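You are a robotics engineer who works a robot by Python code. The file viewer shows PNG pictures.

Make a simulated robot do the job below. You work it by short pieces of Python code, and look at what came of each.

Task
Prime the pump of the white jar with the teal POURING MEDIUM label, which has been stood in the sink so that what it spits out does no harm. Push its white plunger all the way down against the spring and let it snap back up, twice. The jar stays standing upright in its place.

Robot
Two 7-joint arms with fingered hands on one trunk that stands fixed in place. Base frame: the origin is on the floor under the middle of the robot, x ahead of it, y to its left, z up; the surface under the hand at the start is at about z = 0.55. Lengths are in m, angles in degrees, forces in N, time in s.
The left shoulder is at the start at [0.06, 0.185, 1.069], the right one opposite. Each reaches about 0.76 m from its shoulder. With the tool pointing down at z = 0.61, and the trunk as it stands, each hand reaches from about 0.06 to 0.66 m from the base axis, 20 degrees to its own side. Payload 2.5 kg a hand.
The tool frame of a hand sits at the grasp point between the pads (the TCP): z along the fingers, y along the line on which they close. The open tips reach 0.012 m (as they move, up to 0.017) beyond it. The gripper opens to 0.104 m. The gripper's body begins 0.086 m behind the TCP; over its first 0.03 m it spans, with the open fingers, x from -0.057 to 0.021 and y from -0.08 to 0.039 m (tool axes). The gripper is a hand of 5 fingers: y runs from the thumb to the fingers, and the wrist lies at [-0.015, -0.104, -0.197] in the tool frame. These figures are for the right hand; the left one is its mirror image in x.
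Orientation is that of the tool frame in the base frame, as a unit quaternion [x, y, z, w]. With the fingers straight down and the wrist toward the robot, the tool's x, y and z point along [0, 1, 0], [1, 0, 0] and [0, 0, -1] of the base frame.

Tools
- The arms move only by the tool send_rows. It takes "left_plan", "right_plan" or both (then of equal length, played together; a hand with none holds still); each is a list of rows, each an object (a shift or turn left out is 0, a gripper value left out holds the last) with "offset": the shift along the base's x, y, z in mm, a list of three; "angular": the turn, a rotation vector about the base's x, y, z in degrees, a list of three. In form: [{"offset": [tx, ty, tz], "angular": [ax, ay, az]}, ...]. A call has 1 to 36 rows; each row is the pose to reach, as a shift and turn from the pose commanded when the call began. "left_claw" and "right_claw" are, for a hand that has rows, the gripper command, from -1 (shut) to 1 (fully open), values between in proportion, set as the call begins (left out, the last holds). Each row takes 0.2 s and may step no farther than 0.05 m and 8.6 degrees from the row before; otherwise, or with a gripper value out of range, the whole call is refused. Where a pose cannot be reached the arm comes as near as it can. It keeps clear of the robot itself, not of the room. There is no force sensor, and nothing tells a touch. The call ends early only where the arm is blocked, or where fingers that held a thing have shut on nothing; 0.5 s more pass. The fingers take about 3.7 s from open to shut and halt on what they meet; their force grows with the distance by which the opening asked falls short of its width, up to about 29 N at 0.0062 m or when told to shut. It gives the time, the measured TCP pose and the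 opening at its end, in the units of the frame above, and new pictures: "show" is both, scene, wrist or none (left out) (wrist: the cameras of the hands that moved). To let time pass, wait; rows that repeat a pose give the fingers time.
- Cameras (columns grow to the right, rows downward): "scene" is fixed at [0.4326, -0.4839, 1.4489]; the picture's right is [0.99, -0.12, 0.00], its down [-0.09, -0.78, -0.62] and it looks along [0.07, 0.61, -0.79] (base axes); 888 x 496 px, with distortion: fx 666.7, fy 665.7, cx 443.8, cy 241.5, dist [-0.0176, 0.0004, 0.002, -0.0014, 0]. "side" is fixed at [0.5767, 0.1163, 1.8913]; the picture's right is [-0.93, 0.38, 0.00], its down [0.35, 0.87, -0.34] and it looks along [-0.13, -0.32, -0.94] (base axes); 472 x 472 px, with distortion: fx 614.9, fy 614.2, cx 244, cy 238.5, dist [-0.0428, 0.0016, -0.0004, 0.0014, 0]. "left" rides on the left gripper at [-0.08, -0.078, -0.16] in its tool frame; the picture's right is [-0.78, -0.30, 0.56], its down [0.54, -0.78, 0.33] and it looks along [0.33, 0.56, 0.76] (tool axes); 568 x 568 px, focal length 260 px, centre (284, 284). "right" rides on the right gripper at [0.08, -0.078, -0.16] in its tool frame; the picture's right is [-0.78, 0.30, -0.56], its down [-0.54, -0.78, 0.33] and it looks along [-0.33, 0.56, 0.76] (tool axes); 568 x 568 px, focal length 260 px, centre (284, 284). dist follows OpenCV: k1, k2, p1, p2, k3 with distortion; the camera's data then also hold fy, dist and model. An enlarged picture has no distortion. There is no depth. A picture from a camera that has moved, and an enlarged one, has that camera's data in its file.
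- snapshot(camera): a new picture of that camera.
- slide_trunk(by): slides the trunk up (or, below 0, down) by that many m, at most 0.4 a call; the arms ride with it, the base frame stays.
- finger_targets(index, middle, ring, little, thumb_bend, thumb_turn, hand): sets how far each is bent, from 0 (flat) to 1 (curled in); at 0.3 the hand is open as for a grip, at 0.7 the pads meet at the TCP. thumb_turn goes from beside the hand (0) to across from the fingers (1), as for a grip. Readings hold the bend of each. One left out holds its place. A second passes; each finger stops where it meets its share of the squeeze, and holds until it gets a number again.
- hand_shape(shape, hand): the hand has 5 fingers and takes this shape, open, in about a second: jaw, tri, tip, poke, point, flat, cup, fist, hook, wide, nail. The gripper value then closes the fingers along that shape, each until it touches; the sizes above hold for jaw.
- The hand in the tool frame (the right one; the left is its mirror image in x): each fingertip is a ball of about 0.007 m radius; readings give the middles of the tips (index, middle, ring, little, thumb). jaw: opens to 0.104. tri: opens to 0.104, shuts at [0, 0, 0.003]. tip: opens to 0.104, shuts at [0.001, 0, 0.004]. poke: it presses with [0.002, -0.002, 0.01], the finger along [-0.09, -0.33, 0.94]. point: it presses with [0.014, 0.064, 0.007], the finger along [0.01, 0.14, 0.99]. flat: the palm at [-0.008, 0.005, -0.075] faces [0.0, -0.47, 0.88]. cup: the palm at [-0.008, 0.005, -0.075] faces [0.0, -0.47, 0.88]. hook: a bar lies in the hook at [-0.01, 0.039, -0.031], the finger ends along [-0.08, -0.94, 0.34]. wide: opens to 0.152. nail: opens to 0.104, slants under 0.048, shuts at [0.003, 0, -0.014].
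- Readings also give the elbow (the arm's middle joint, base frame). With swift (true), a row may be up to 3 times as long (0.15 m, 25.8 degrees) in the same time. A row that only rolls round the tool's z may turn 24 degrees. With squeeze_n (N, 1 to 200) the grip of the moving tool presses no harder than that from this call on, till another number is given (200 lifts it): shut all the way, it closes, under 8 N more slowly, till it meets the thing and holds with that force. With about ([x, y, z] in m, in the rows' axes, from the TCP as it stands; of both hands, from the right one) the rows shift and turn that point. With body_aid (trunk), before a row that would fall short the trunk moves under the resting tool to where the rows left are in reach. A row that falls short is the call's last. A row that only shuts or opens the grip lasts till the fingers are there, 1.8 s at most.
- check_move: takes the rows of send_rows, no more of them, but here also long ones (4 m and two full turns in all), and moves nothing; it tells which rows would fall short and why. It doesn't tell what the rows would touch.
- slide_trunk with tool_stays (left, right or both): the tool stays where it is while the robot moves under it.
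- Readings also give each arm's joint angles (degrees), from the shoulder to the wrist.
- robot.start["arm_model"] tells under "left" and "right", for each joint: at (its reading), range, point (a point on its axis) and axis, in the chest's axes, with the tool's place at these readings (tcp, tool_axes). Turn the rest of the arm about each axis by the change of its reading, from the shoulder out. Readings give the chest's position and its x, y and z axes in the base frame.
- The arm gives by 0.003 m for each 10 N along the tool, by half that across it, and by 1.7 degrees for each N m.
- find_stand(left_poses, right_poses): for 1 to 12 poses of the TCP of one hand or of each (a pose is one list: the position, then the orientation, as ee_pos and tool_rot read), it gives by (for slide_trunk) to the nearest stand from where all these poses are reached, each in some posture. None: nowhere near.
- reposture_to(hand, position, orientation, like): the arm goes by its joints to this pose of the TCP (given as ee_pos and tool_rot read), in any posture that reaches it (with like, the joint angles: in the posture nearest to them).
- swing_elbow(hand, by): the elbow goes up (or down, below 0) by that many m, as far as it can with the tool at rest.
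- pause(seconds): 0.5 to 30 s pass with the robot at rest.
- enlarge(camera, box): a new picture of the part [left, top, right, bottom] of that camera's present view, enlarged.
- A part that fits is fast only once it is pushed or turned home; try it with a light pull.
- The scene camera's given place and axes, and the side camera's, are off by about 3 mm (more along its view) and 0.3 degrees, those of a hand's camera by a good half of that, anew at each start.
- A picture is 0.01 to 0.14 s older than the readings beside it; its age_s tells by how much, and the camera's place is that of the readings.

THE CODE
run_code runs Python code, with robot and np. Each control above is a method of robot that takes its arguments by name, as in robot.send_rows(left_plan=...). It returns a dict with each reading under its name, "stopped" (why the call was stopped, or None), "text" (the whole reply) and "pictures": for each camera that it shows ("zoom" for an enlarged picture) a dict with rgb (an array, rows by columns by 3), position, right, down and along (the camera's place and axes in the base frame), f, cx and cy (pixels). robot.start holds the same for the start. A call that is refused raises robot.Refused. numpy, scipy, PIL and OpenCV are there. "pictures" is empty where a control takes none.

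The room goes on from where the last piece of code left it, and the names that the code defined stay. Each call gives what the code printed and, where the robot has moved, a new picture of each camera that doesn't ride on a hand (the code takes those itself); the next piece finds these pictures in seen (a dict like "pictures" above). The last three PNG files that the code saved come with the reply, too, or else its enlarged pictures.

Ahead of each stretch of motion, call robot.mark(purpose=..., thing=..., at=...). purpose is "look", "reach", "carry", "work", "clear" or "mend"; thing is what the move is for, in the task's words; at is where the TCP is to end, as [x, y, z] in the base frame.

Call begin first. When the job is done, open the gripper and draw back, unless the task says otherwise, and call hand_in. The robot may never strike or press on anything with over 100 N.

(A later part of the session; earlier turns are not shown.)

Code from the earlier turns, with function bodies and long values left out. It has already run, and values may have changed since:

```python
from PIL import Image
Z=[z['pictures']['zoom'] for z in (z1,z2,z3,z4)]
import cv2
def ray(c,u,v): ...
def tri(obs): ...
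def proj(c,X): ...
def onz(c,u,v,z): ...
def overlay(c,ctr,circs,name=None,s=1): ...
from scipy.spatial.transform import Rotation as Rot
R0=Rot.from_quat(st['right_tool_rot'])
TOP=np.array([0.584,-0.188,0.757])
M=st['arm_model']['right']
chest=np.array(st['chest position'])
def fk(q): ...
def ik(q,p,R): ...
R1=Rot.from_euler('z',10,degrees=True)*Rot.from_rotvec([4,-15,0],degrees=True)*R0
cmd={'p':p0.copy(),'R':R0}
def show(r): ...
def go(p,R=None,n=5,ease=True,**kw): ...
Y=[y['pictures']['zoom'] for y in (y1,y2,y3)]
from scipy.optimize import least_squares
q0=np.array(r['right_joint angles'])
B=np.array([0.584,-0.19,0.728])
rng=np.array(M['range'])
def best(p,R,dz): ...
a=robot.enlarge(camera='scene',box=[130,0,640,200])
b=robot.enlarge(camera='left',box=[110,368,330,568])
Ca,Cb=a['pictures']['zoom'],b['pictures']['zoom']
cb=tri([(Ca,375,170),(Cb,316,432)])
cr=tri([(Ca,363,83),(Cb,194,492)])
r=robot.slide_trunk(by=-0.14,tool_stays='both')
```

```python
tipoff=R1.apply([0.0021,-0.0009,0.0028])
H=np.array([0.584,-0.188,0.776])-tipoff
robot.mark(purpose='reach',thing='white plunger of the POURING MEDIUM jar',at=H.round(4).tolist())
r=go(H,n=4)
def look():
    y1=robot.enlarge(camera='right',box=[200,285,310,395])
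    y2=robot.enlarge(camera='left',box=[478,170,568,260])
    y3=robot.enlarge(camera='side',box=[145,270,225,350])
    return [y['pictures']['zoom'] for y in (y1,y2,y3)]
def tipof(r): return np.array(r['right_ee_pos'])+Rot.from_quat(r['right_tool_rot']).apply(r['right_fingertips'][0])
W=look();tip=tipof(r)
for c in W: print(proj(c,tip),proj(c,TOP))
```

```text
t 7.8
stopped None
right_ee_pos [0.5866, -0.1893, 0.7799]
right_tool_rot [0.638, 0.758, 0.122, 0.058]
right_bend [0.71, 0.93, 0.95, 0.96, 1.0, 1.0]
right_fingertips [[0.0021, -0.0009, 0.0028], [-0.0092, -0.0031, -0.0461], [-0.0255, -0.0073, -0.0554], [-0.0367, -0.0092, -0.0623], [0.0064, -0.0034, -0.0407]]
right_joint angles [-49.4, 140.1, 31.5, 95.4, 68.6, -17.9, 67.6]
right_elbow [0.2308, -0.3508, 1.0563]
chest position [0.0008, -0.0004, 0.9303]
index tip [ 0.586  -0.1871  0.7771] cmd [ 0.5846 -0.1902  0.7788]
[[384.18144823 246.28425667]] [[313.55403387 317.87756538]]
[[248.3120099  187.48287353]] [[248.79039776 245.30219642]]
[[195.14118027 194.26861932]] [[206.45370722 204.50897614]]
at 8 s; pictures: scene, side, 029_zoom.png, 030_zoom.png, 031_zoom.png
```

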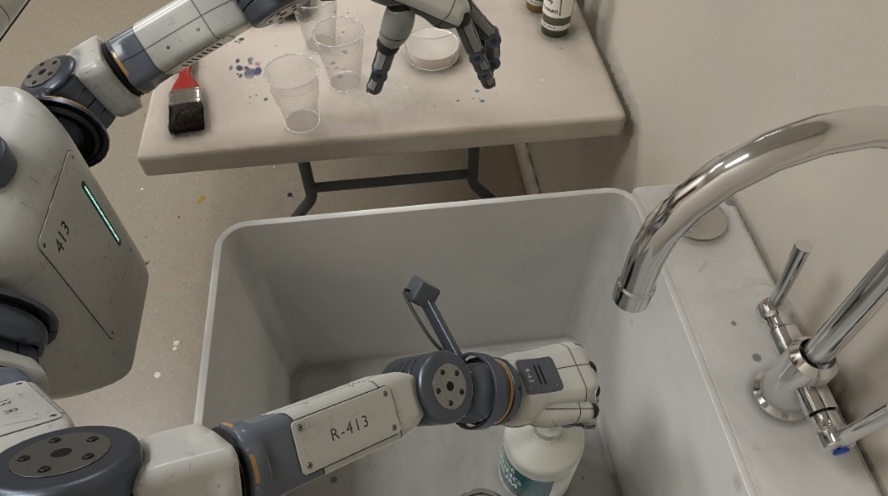

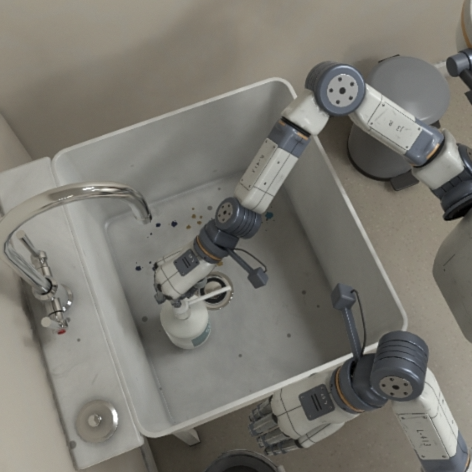

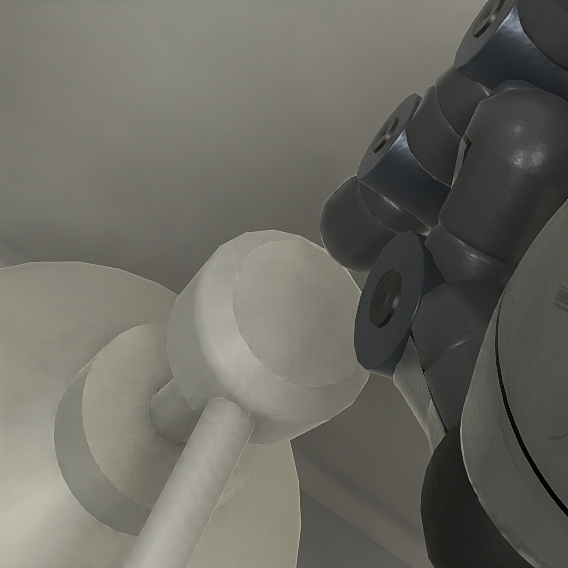

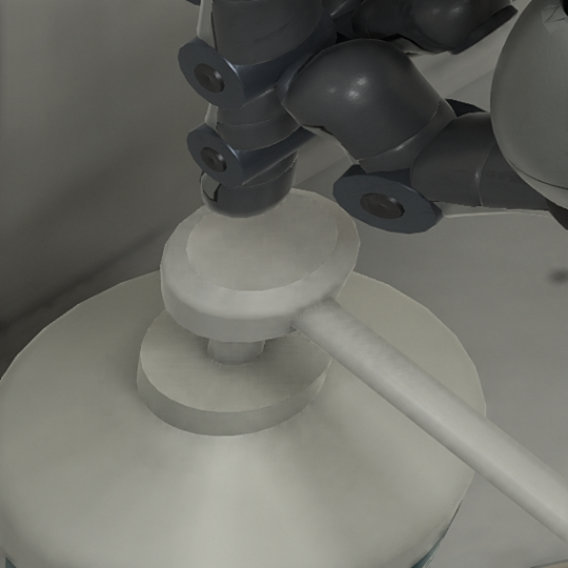

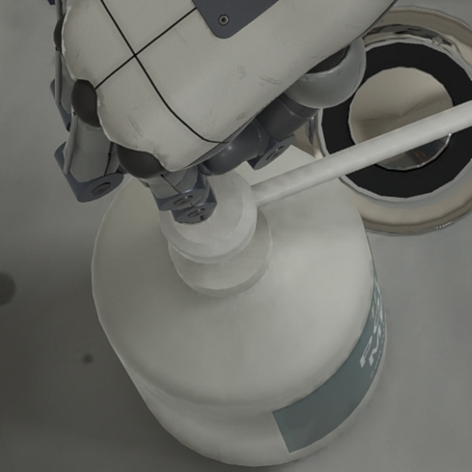

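```python
T2=tri([(W[0],300,313),(W[1],263,243),(W[2],209,205)]);F2=tri([(W[0],367,228),(W[1],247,183),(W[2],196,194)])
print(T2,F2,tip)
print(tri([(Z[3],413,125),(Y[0],249,310),(W[0],300,313)]),tri([(Y[0],249,310),(W[0],300,313)]))
for z in (0.753,0.757,0.76): print(z,[onz(c,u,v,z) for c,u,v in [(W[0],300,313),(W[1],263,243),(W[2],209,205)]])
print([onz(c,u,v,0.7771) for c,u,v in [(W[0],367,228),(W[1],247,183),(W[2],196,194)]])
circs=[(0,0.012,(255,0,0)),(-0.003,0.0152,(0,200,0)),(-0.016,0.015,(0,0,255)),(-0.043,0.017,(255,0,255)),(-0.043,0.0055,(255,0,255)),(-0.055,0.017,(255,255,0))]
Image.fromarray(np.hstack([overlay(c,onz(c,u,v,0.757),circs) for c,u,v in [(W[0],300,313),(W[1],263,243)]])).save('o.png')
```

```text
(array([ 0.5826, -0.1873,  0.7584]), [0.0018, 0.002, 0.0007]) (array([ 0.5856, -0.1852,  0.7795]), [0.0023, 0.0012, 0.0012]) [ 0.58604827 -0.18706858  0.77711139]
(array([ 0.5833, -0.1864,  0.7568]), [0.0003, 0.0009, 0.0006]) (array([ 0.5908, -0.189 ,  0.7464]), [0.0005, 0.0005])
0.753 [array([ 0.5863, -0.1869,  0.753 ]), array([ 0.5846, -0.1918,  0.753 ]), array([ 0.5833, -0.1886,  0.753 ])]
0.757 [array([ 0.5833, -0.1857,  0.757 ]), array([ 0.5828, -0.19  ,  0.757 ]), array([ 0.5833, -0.1876,  0.757 ])]
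0.76 [array([ 0.581 , -0.1849,  0.76  ]), array([ 0.5815, -0.1886,  0.76  ]), array([ 0.5833, -0.1868,  0.76  ])]
[array([ 0.5869, -0.1836,  0.7771]), array([ 0.5871, -0.1876,  0.7771]), array([ 0.5858, -0.1871,  0.7771])]
at 8 s; pictures: o.png
```

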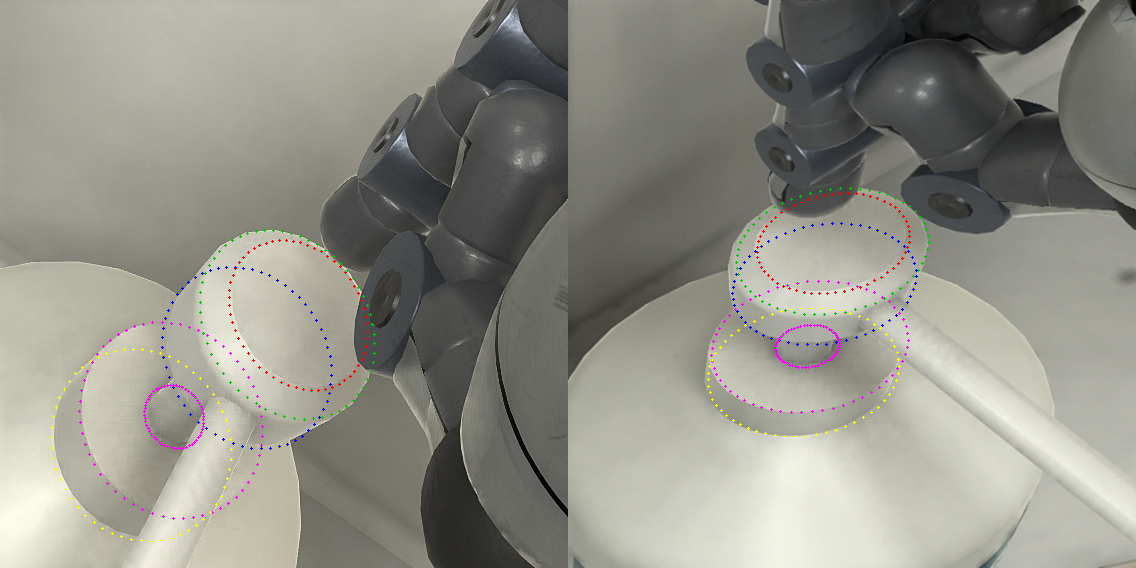

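```python
r_h=r;Hm=np.array(r['right_ee_pos'])
def rows(offs,**kw):
    r=robot.send_rows(right_plan=[{'offset':list(map(float,o))} for o in offs],**kw)
    cmd['p']=cmd['p']+np.array(offs[-1])/1000
    show(r);return r
cmd['p']=Hm.copy()
robot.mark(purpose='work',thing='white plunger of the POURING MEDIUM jar',at=(Hm+[-0.003,-0.0015,-0.044]).round(4).tolist())
r=rows([[-3,-1.5,-z] for z in (8,15,22,29,35,40,44)])
r_p1=r;P1=look()
```

```text
t 9.6
stopped None
right_ee_pos [0.5833, -0.1914, 0.7441]
right_tool_rot [0.638, 0.757, 0.128, 0.06]
right_bend [0.71, 0.93, 0.95, 0.96, 1.0, 1.0]
right_fingertips [[0.0026, -0.0022, 0.0019], [-0.0092, -0.0031, -0.0461], [-0.0255, -0.0073, -0.0554], [-0.0367, -0.0092, -0.0623], [0.0064, -0.0042, -0.0416]]
right_joint angles [-58.4, 135.3, 38.3, 96.5, 51.8, -20.8, 77.2]
right_elbow [0.2402, -0.3676, 1.0201]
chest position [-0.0011, 0.0004, 0.9299]
index tip [ 0.5812 -0.189   0.7419] cmd [ 0.5836 -0.1908  0.7359]
at 10 s; pictures: scene, side, 034_zoom.png, 035_zoom.png, 036_zoom.png
```

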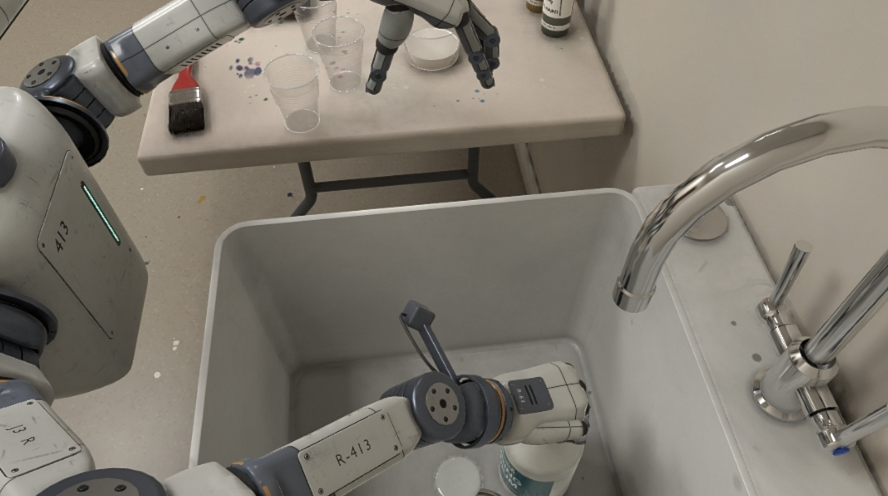

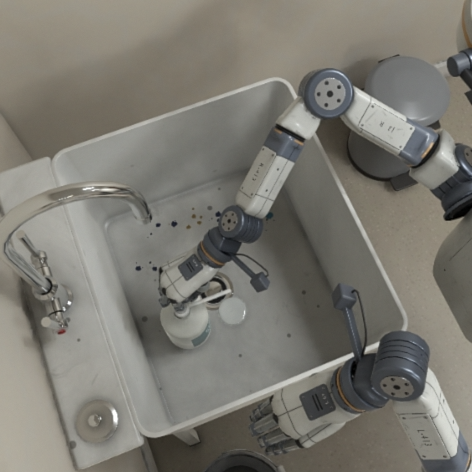

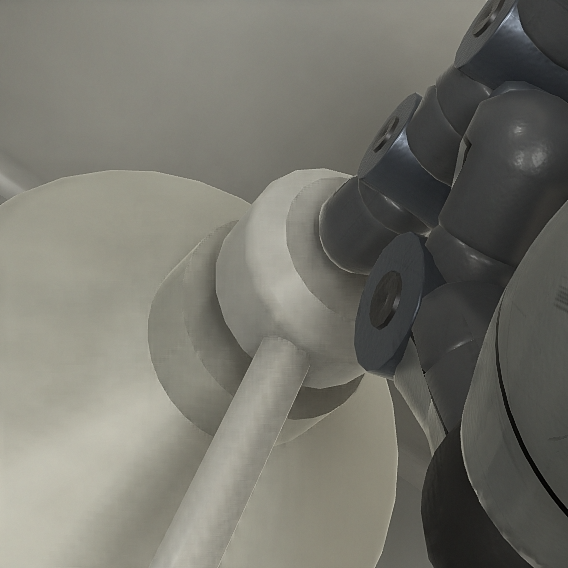

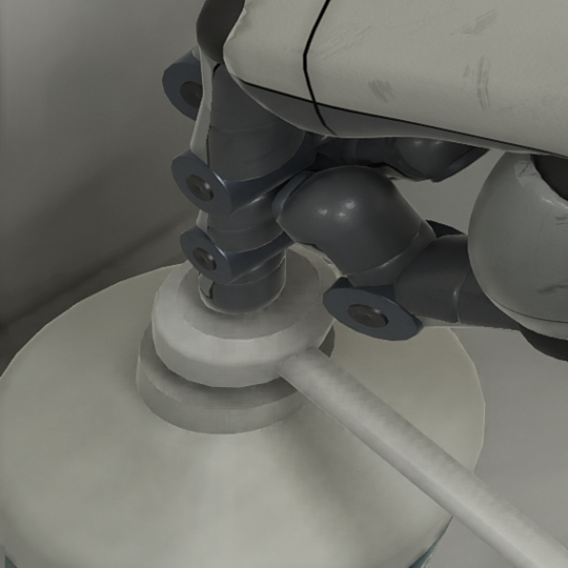

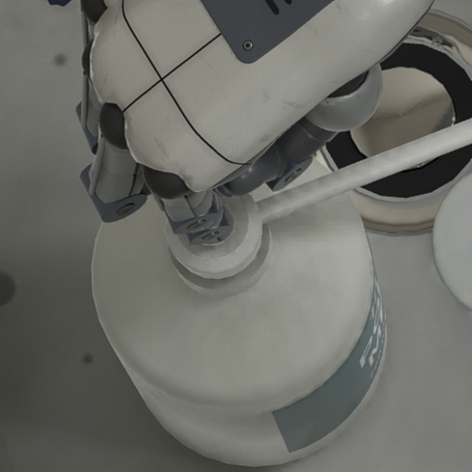

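```python
robot.mark(purpose='work',thing='white plunger of the POURING MEDIUM jar',at=(cmd['p']+[0,0,-0.004]).round(4).tolist())
r=rows([[0.3,0,-2],[0.5,0,-4]])
r_p2=r;P2=look()
def crop(c): return cv2.resize(np.clip(c['rgb'][170:470,110:410]*1.4,0,255).astype(np.uint8),None,fx=1.6,fy=1.6,interpolation=cv2.INTER_CUBIC)
Image.fromarray(np.hstack([crop(W[1]),crop(P1[1]),crop(P2[1])])).save('a.png')
Image.fromarray(np.hstack([P1[0]['rgb'],P2[0]['rgb']])).save('b.png')
```

```text
t 11.1
stopped None
right_ee_pos [0.5834, -0.19, 0.7432]
right_tool_rot [0.638, 0.757, 0.129, 0.062]
right_bend [0.71, 0.93, 0.95, 0.96, 1.0, 1.0]
right_fingertips [[0.0026, -0.0005, 0.0025], [-0.0092, -0.0031, -0.0461], [-0.0255, -0.0073, -0.0554], [-0.0367, -0.0092, -0.0623], [0.0067, -0.0031, -0.0407]]
right_joint angles [-59.0, 135.1, 38.8, 96.4, 51.0, -20.8, 77.7]
right_elbow [0.2378, -0.3679, 1.0203]
chest position [-0.0013, 0.0005, 0.9299]
index tip [ 0.5831 -0.1872  0.7408] cmd [ 0.5841 -0.1908  0.7319]
at 11 s; pictures: scene, side, a.png, b.png
```

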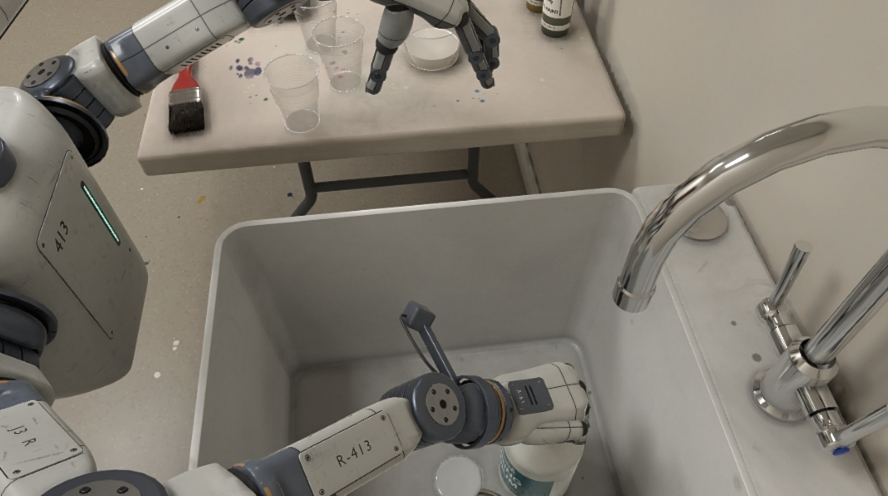

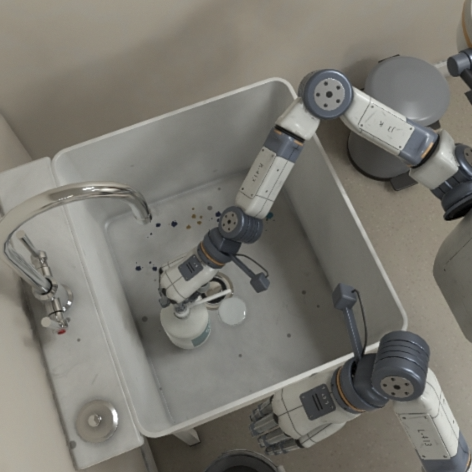

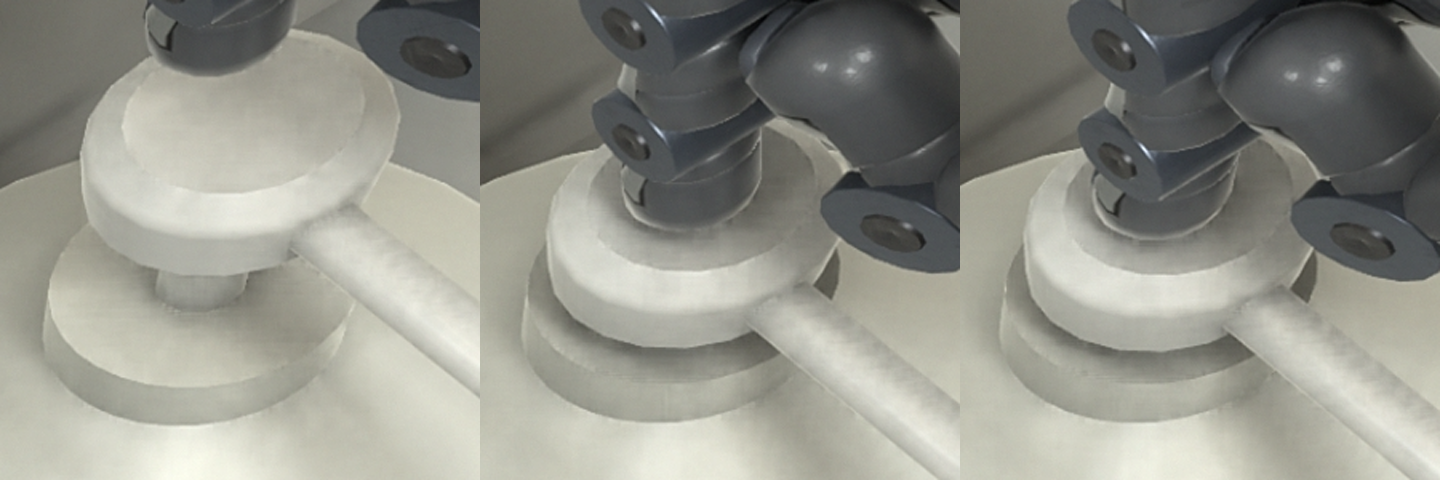

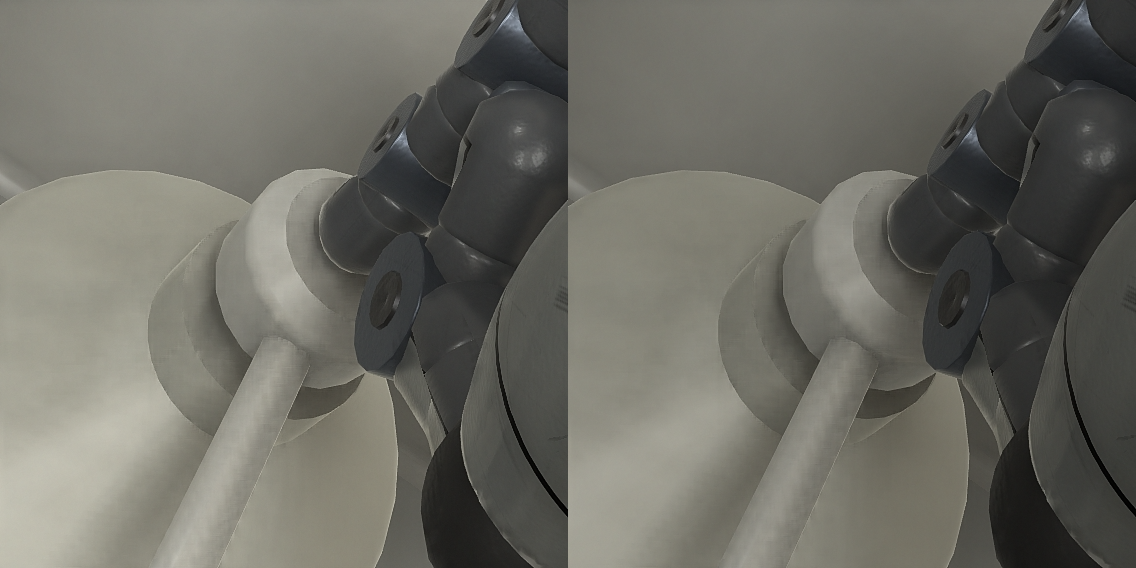

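```python
robot.mark(purpose='work',thing='white plunger of the POURING MEDIUM jar',at=(cmd['p']+[0,0,0.045]).round(4).tolist())
r=rows([[0,0,45]])
U1=look()
Image.fromarray(np.hstack([crop(W[1]),crop(P2[1]),crop(U1[1])])).save('a.png')
Image.fromarray(np.hstack([W[0]['rgb'],U1[0]['rgb']])).save('b.png')
Image.fromarray(np.hstack([W[2]['rgb'],U1[2]['rgb']])).save('c.png')
```

```text
t 12.1
stopped None
right_ee_pos [0.585, -0.1901, 0.7787]
right_tool_rot [0.638, 0.758, 0.123, 0.056]
right_bend [0.66, 0.93, 0.95, 0.96, 1.0, 1.0]
right_fingertips [[0.0008, 0.0075, 0.0046], [-0.0092, -0.0031, -0.0461], [-0.0255, -0.0073, -0.0554], [-0.0367, -0.0092, -0.0623], [0.0067, -0.0031, -0.0407]]
right_joint angles [-49.7, 138.8, 32.8, 96.3, 67.7, -19.1, 67.5]
right_elbow [0.2309, -0.3533, 1.0482]
chest position [0.0007, 0.0001, 0.9278]
index tip [ 0.5931 -0.1876  0.7763] cmd [ 0.5841 -0.1908  0.7769]
at 12 s; pictures: scene, side, a.png, b.png, c.png
```

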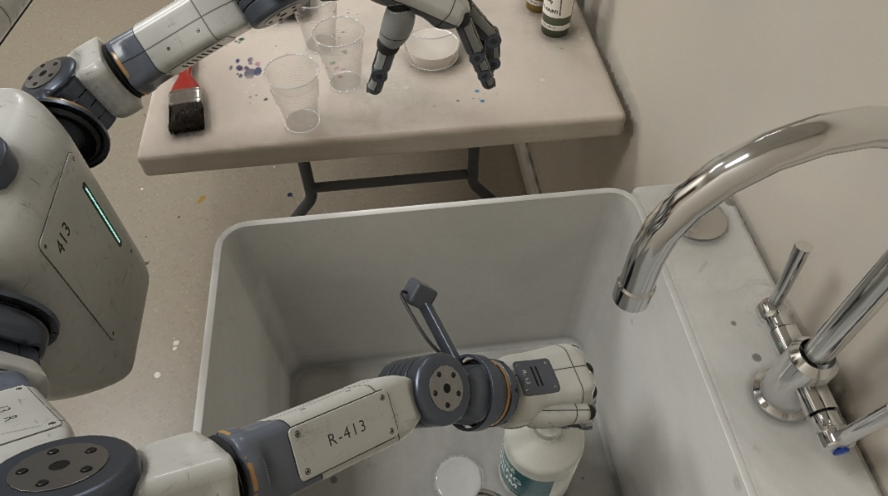

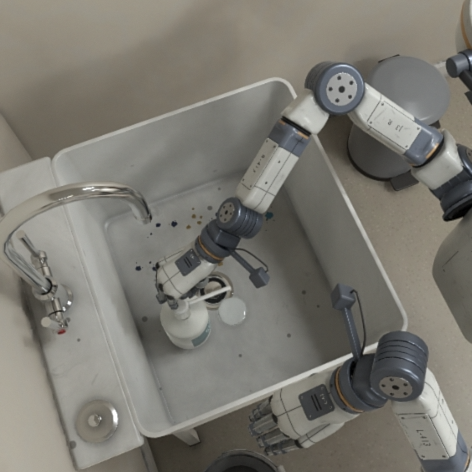

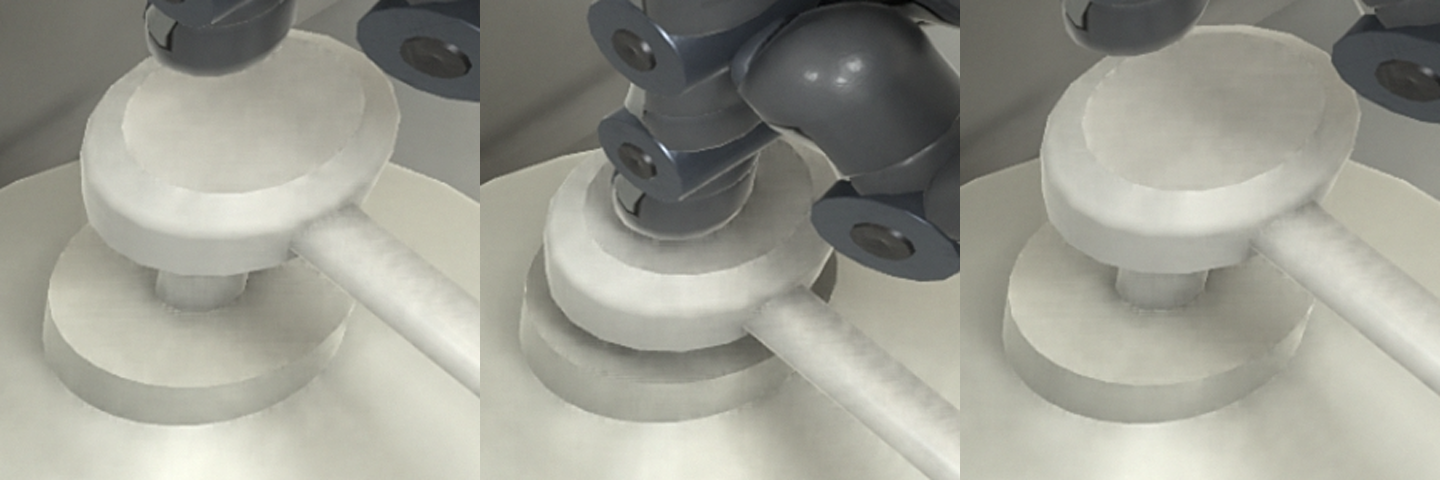

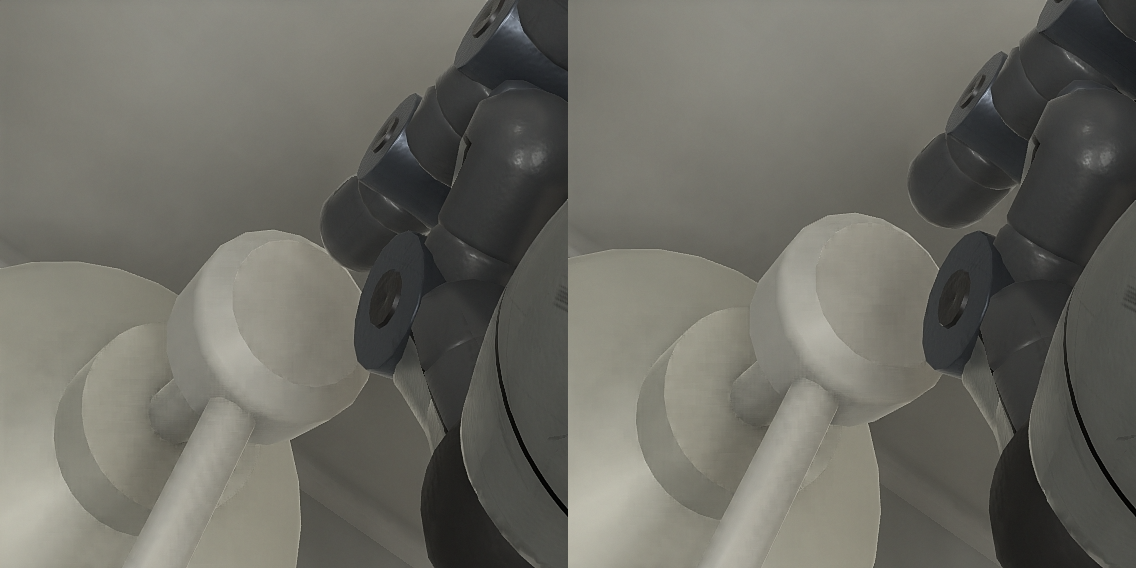

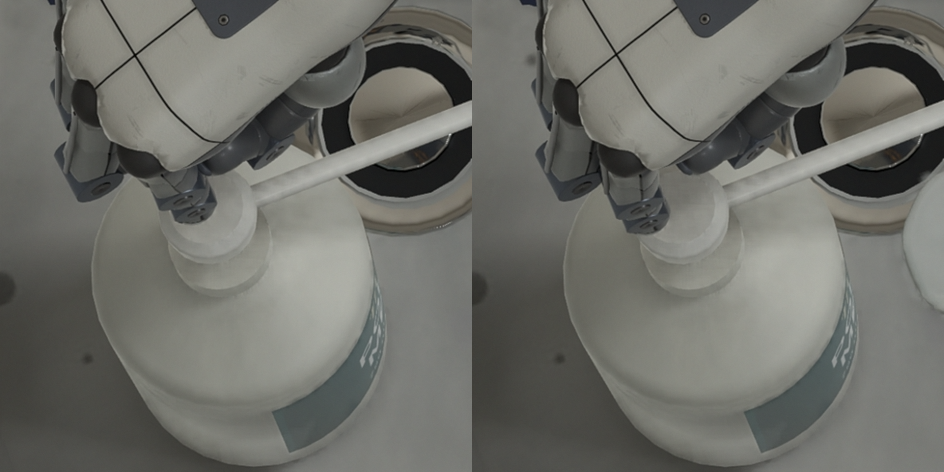

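```python
r=robot.pause(seconds=0.5);show(r)
U2=look()
```

```text
t 12.6
stopped None
right_ee_pos [0.5852, -0.19, 0.7791]
right_tool_rot [0.637, 0.758, 0.122, 0.059]
right_bend [0.71, 0.93, 0.95, 0.96, 1.0, 1.0]
right_fingertips [[0.0018, 0.0, 0.0031], [-0.0092, -0.0031, -0.0461], [-0.0255, -0.0073, -0.0554], [-0.0367, -0.0092, -0.0623], [0.0067, -0.0031, -0.0407]]
right_joint angles [-49.7, 138.9, 32.8, 96.2, 67.6, -19.1, 67.6]
right_elbow [0.2305, -0.3541, 1.0532]
chest position [0.0007, 0.0001, 0.9281]
index tip [ 0.5856 -0.1879  0.7762] cmd [ 0.5841 -0.1908  0.7769]
at 13 s; pictures: scene, side, 049_zoom.png, 050_zoom.png, 051_zoom.png
```

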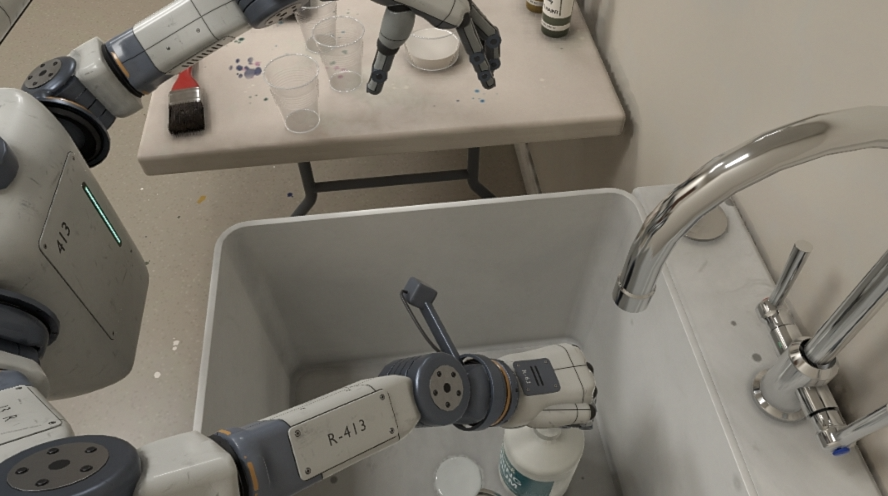

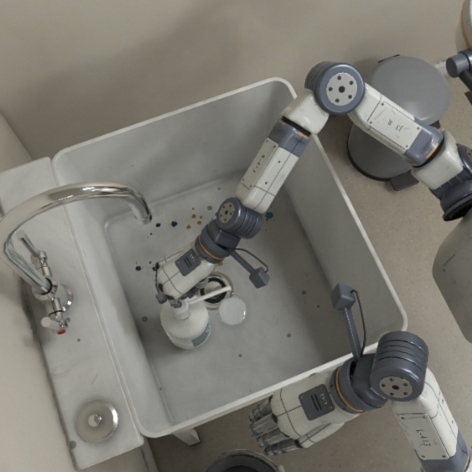

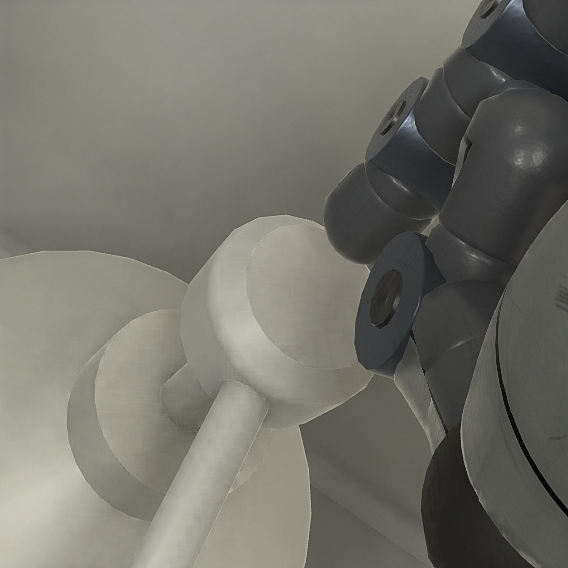

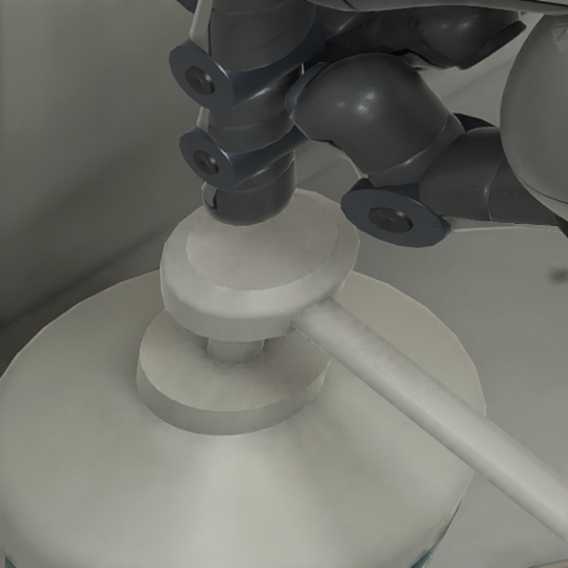

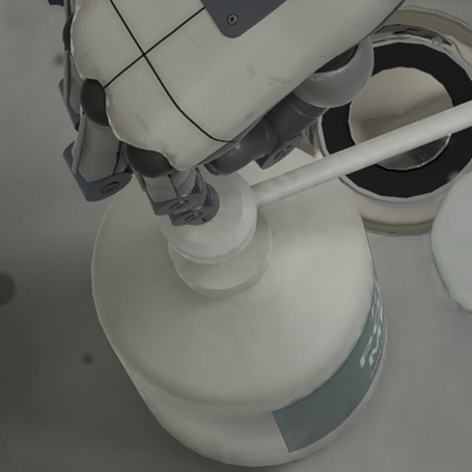

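```python
robot.mark(purpose='work',thing='white plunger of the POURING MEDIUM jar',at=(cmd['p']+[-0.001,0,-0.047]).round(4).tolist())
r=rows([[-1,0,-z] for z in (8,16,24,31,38,43,47)])
r_p3=r;P3=look()
Image.fromarray(np.hstack([crop(P1[1]),crop(P2[1]),crop(P3[1])])).save('a.png')
Image.fromarray(np.hstack([P2[0]['rgb'],P3[0]['rgb']])).save('b.png')
```

```text
t 14.5
stopped None
right_ee_pos [0.5825, -0.1891, 0.7426]
right_tool_rot [0.636, 0.758, 0.132, 0.061]
right_bend [0.71, 0.93, 0.95, 0.96, 1.0, 1.0]
right_fingertips [[0.0032, -0.0019, 0.0023], [-0.0092, -0.0031, -0.0461], [-0.0255, -0.0073, -0.0554], [-0.0367, -0.0092, -0.0623], [0.0058, -0.0035, -0.0409]]
right_joint angles [-59.2, 134.5, 39.5, 96.8, 50.9, -21.2, 77.2]
right_elbow [0.2383, -0.3684, 1.0188]
chest position [-0.0015, -0.0002, 0.9286]
index tip [ 0.5807 -0.186   0.7401] cmd [ 0.5831 -0.1908  0.7299]
at 15 s; pictures: scene, side, a.png, b.png
```

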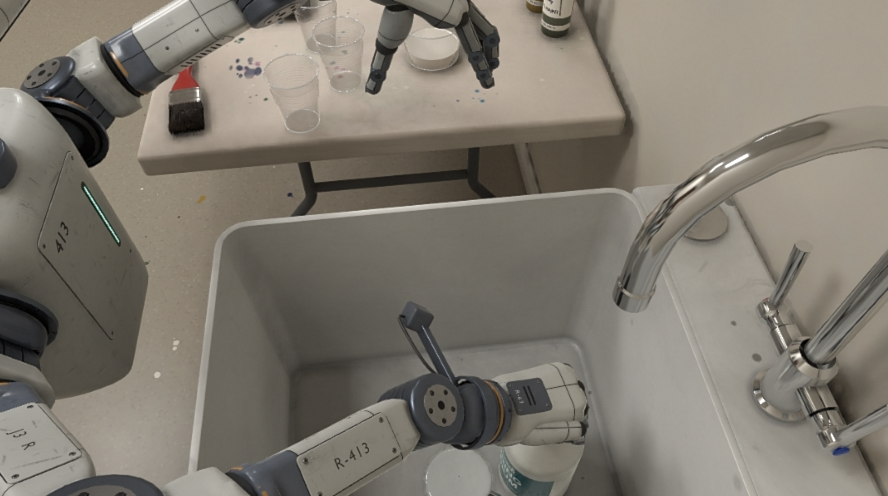

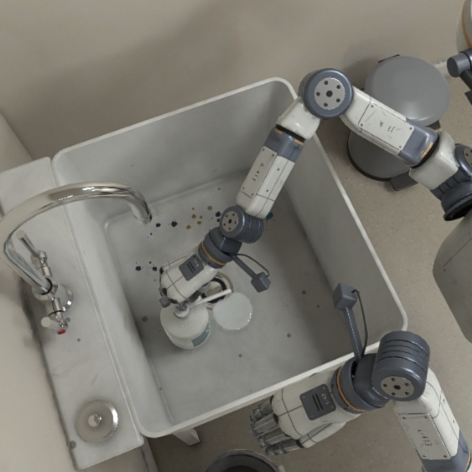

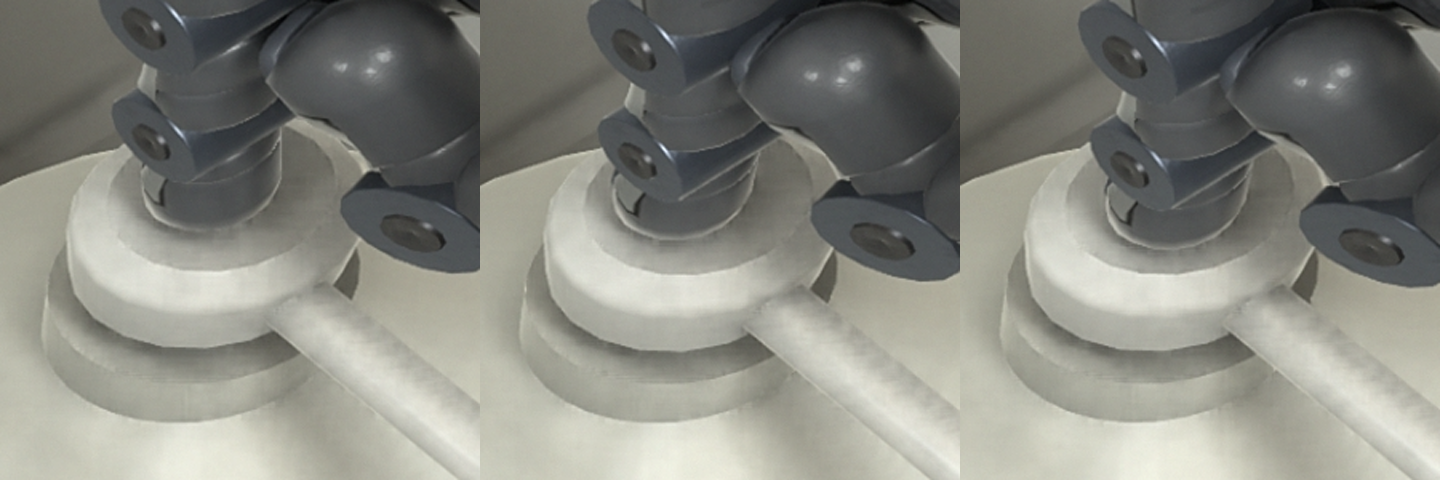

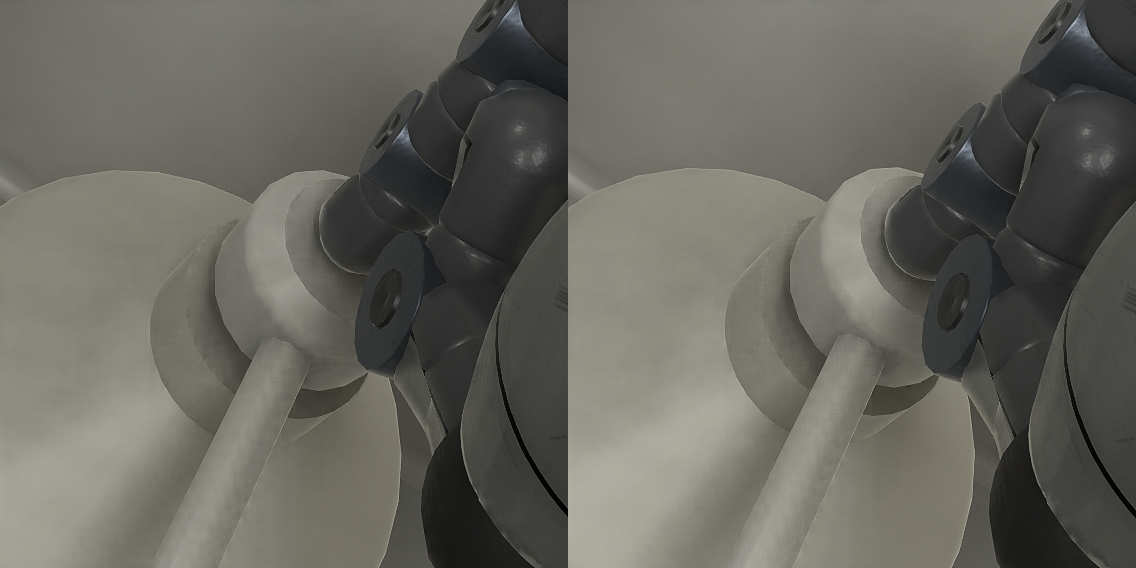

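```python
offs=[[0,0,48],[-12,-2,85],[-40,-7,118],[-75,-14,142],[-100,-19,155],[-110,-20,160]]
chk=robot.check_move(right_plan=[{'offset':o} for o in offs]);print(chk['text'])
if 'every row is in reach' in chk['text']:
    robot.mark(purpose='clear',thing='white plunger of the POURING MEDIUM jar',at=(cmd['p']+np.array(offs[-1])/1000).round(4).tolist())
    r=rows(offs,right_claw=1)
    r=robot.hand_shape(shape='jaw',hand='right');show(r);print(r['right_grip_width'])
    e1=robot.enlarge(camera='scene',box=[440,376,600,496])['pictures']['zoom']
    e2=robot.enlarge(camera='side',box=[145,265,245,365])['pictures']['zoom']
    e3=robot.enlarge(camera='left',box=[468,190,568,295])['pictures']['zoom']
    Image.fromarray(np.vstack([Z[0]['rgb'],e1['rgb']])).save('a.png')
    Image.fromarray(np.hstack([Z[1]['rgb'],e2['rgb']])).save('b.png')
    Image.fromarray(np.hstack([Z[2]['rgb'],e3['rgb']])).save('c.png')
```

```text
every row is in reach
right fingertips at the last pose, as now bent (base frame): [[0.47, -0.208, 0.888], [0.458, -0.225, 0.934], [0.456, -0.242, 0.939], [0.455, -0.255, 0.945], [0.457, -0.21, 0.929]]
t 16.7
stopped None
right_ee_pos [0.4711, -0.211, 0.8896]
right_tool_rot [0.639, 0.757, 0.123, 0.057]
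right_bend [0.71, 0.93, 0.95, 0.96, 1.0, 1.0]
right_fingertips [[0.0034, 0.0004, 0.0027], [-0.0092, -0.0031, -0.0461], [-0.0255, -0.0073, -0.0554], [-0.0367, -0.0092, -0.0623], [0.0058, -0.0035, -0.0409]]
right_joint angles [-15.0, 119.8, 28.6, 119.2, 88.4, -40.6, 46.9]
right_elbow [0.1122, -0.4168, 1.0632]
chest position [-0.001, 0.0002, 0.9295]
index tip [ 0.4715 -0.2073  0.8873] cmd [ 0.4731 -0.2108  0.8899]
t 17.6
stopped None
right_ee_pos [0.4709, -0.2107, 0.8896]
right_tool_rot [0.638, 0.758, 0.122, 0.056]
right_bend [0.31, 0.33, 0.36, 0.43, 0.36, 0.98]
right_fingertips [[0.0065, 0.0571, 0.0031], [-0.0106, 0.0563, 0.0046], [-0.0279, 0.0503, 0.0021], [-0.0421, 0.0456, -0.0135], [0.0009, -0.0552, 0.0037]]
right_joint angles [-15.0, 119.9, 28.6, 119.2, 88.6, -40.6, 46.9]
right_elbow [0.1162, -0.4114, 1.0619]
chest position [-0.001, 0.0002, 0.9295]
index tip [ 0.5249 -0.1951  0.9017] cmd [ 0.4731 -0.2108  0.8899]
0.0932
at 18 s; pictures: scene, side, a.png, b.png, c.png
```

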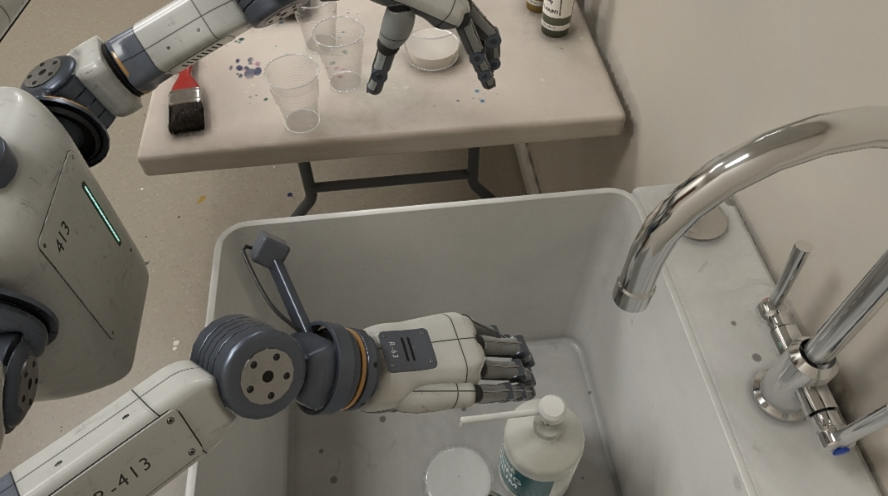

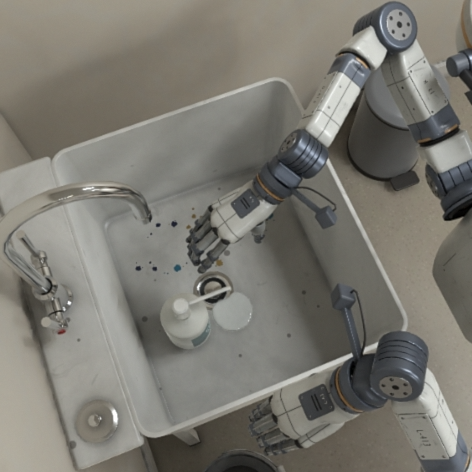

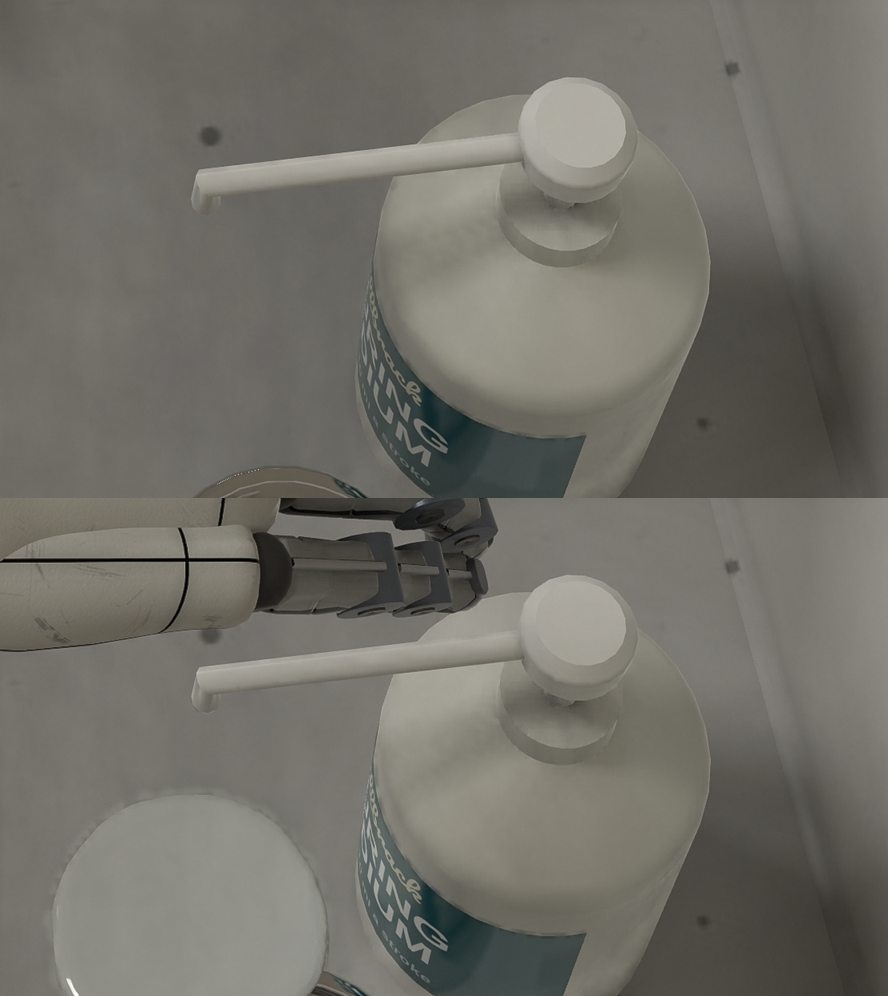

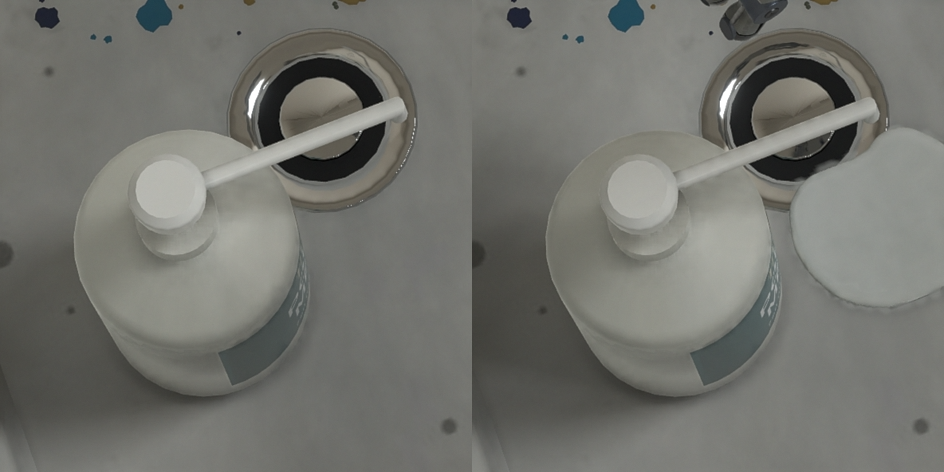

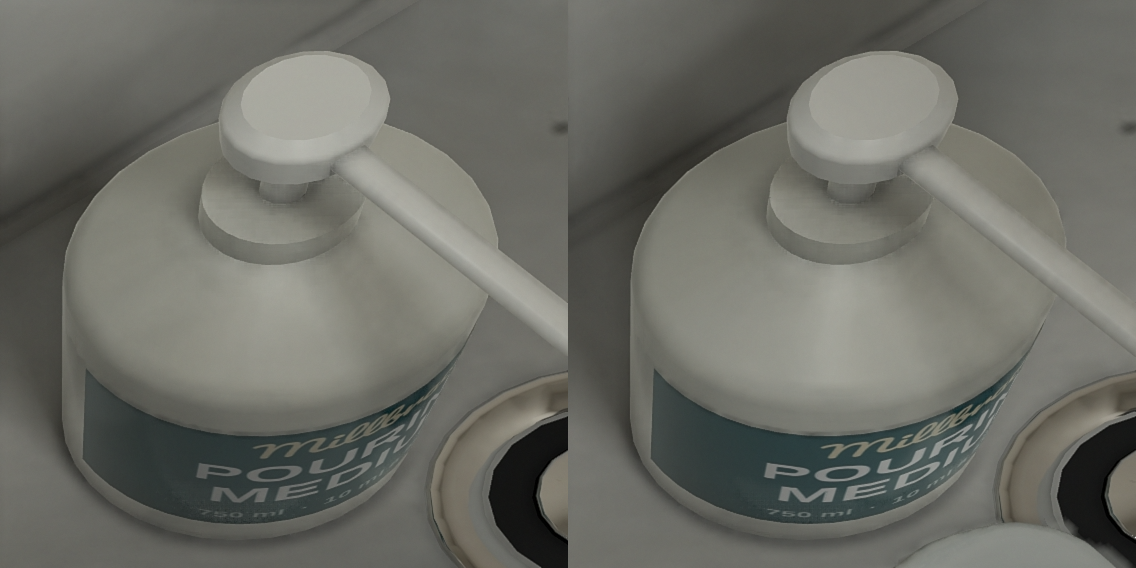

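Request:
hand_in()

```text
Handed in.
```

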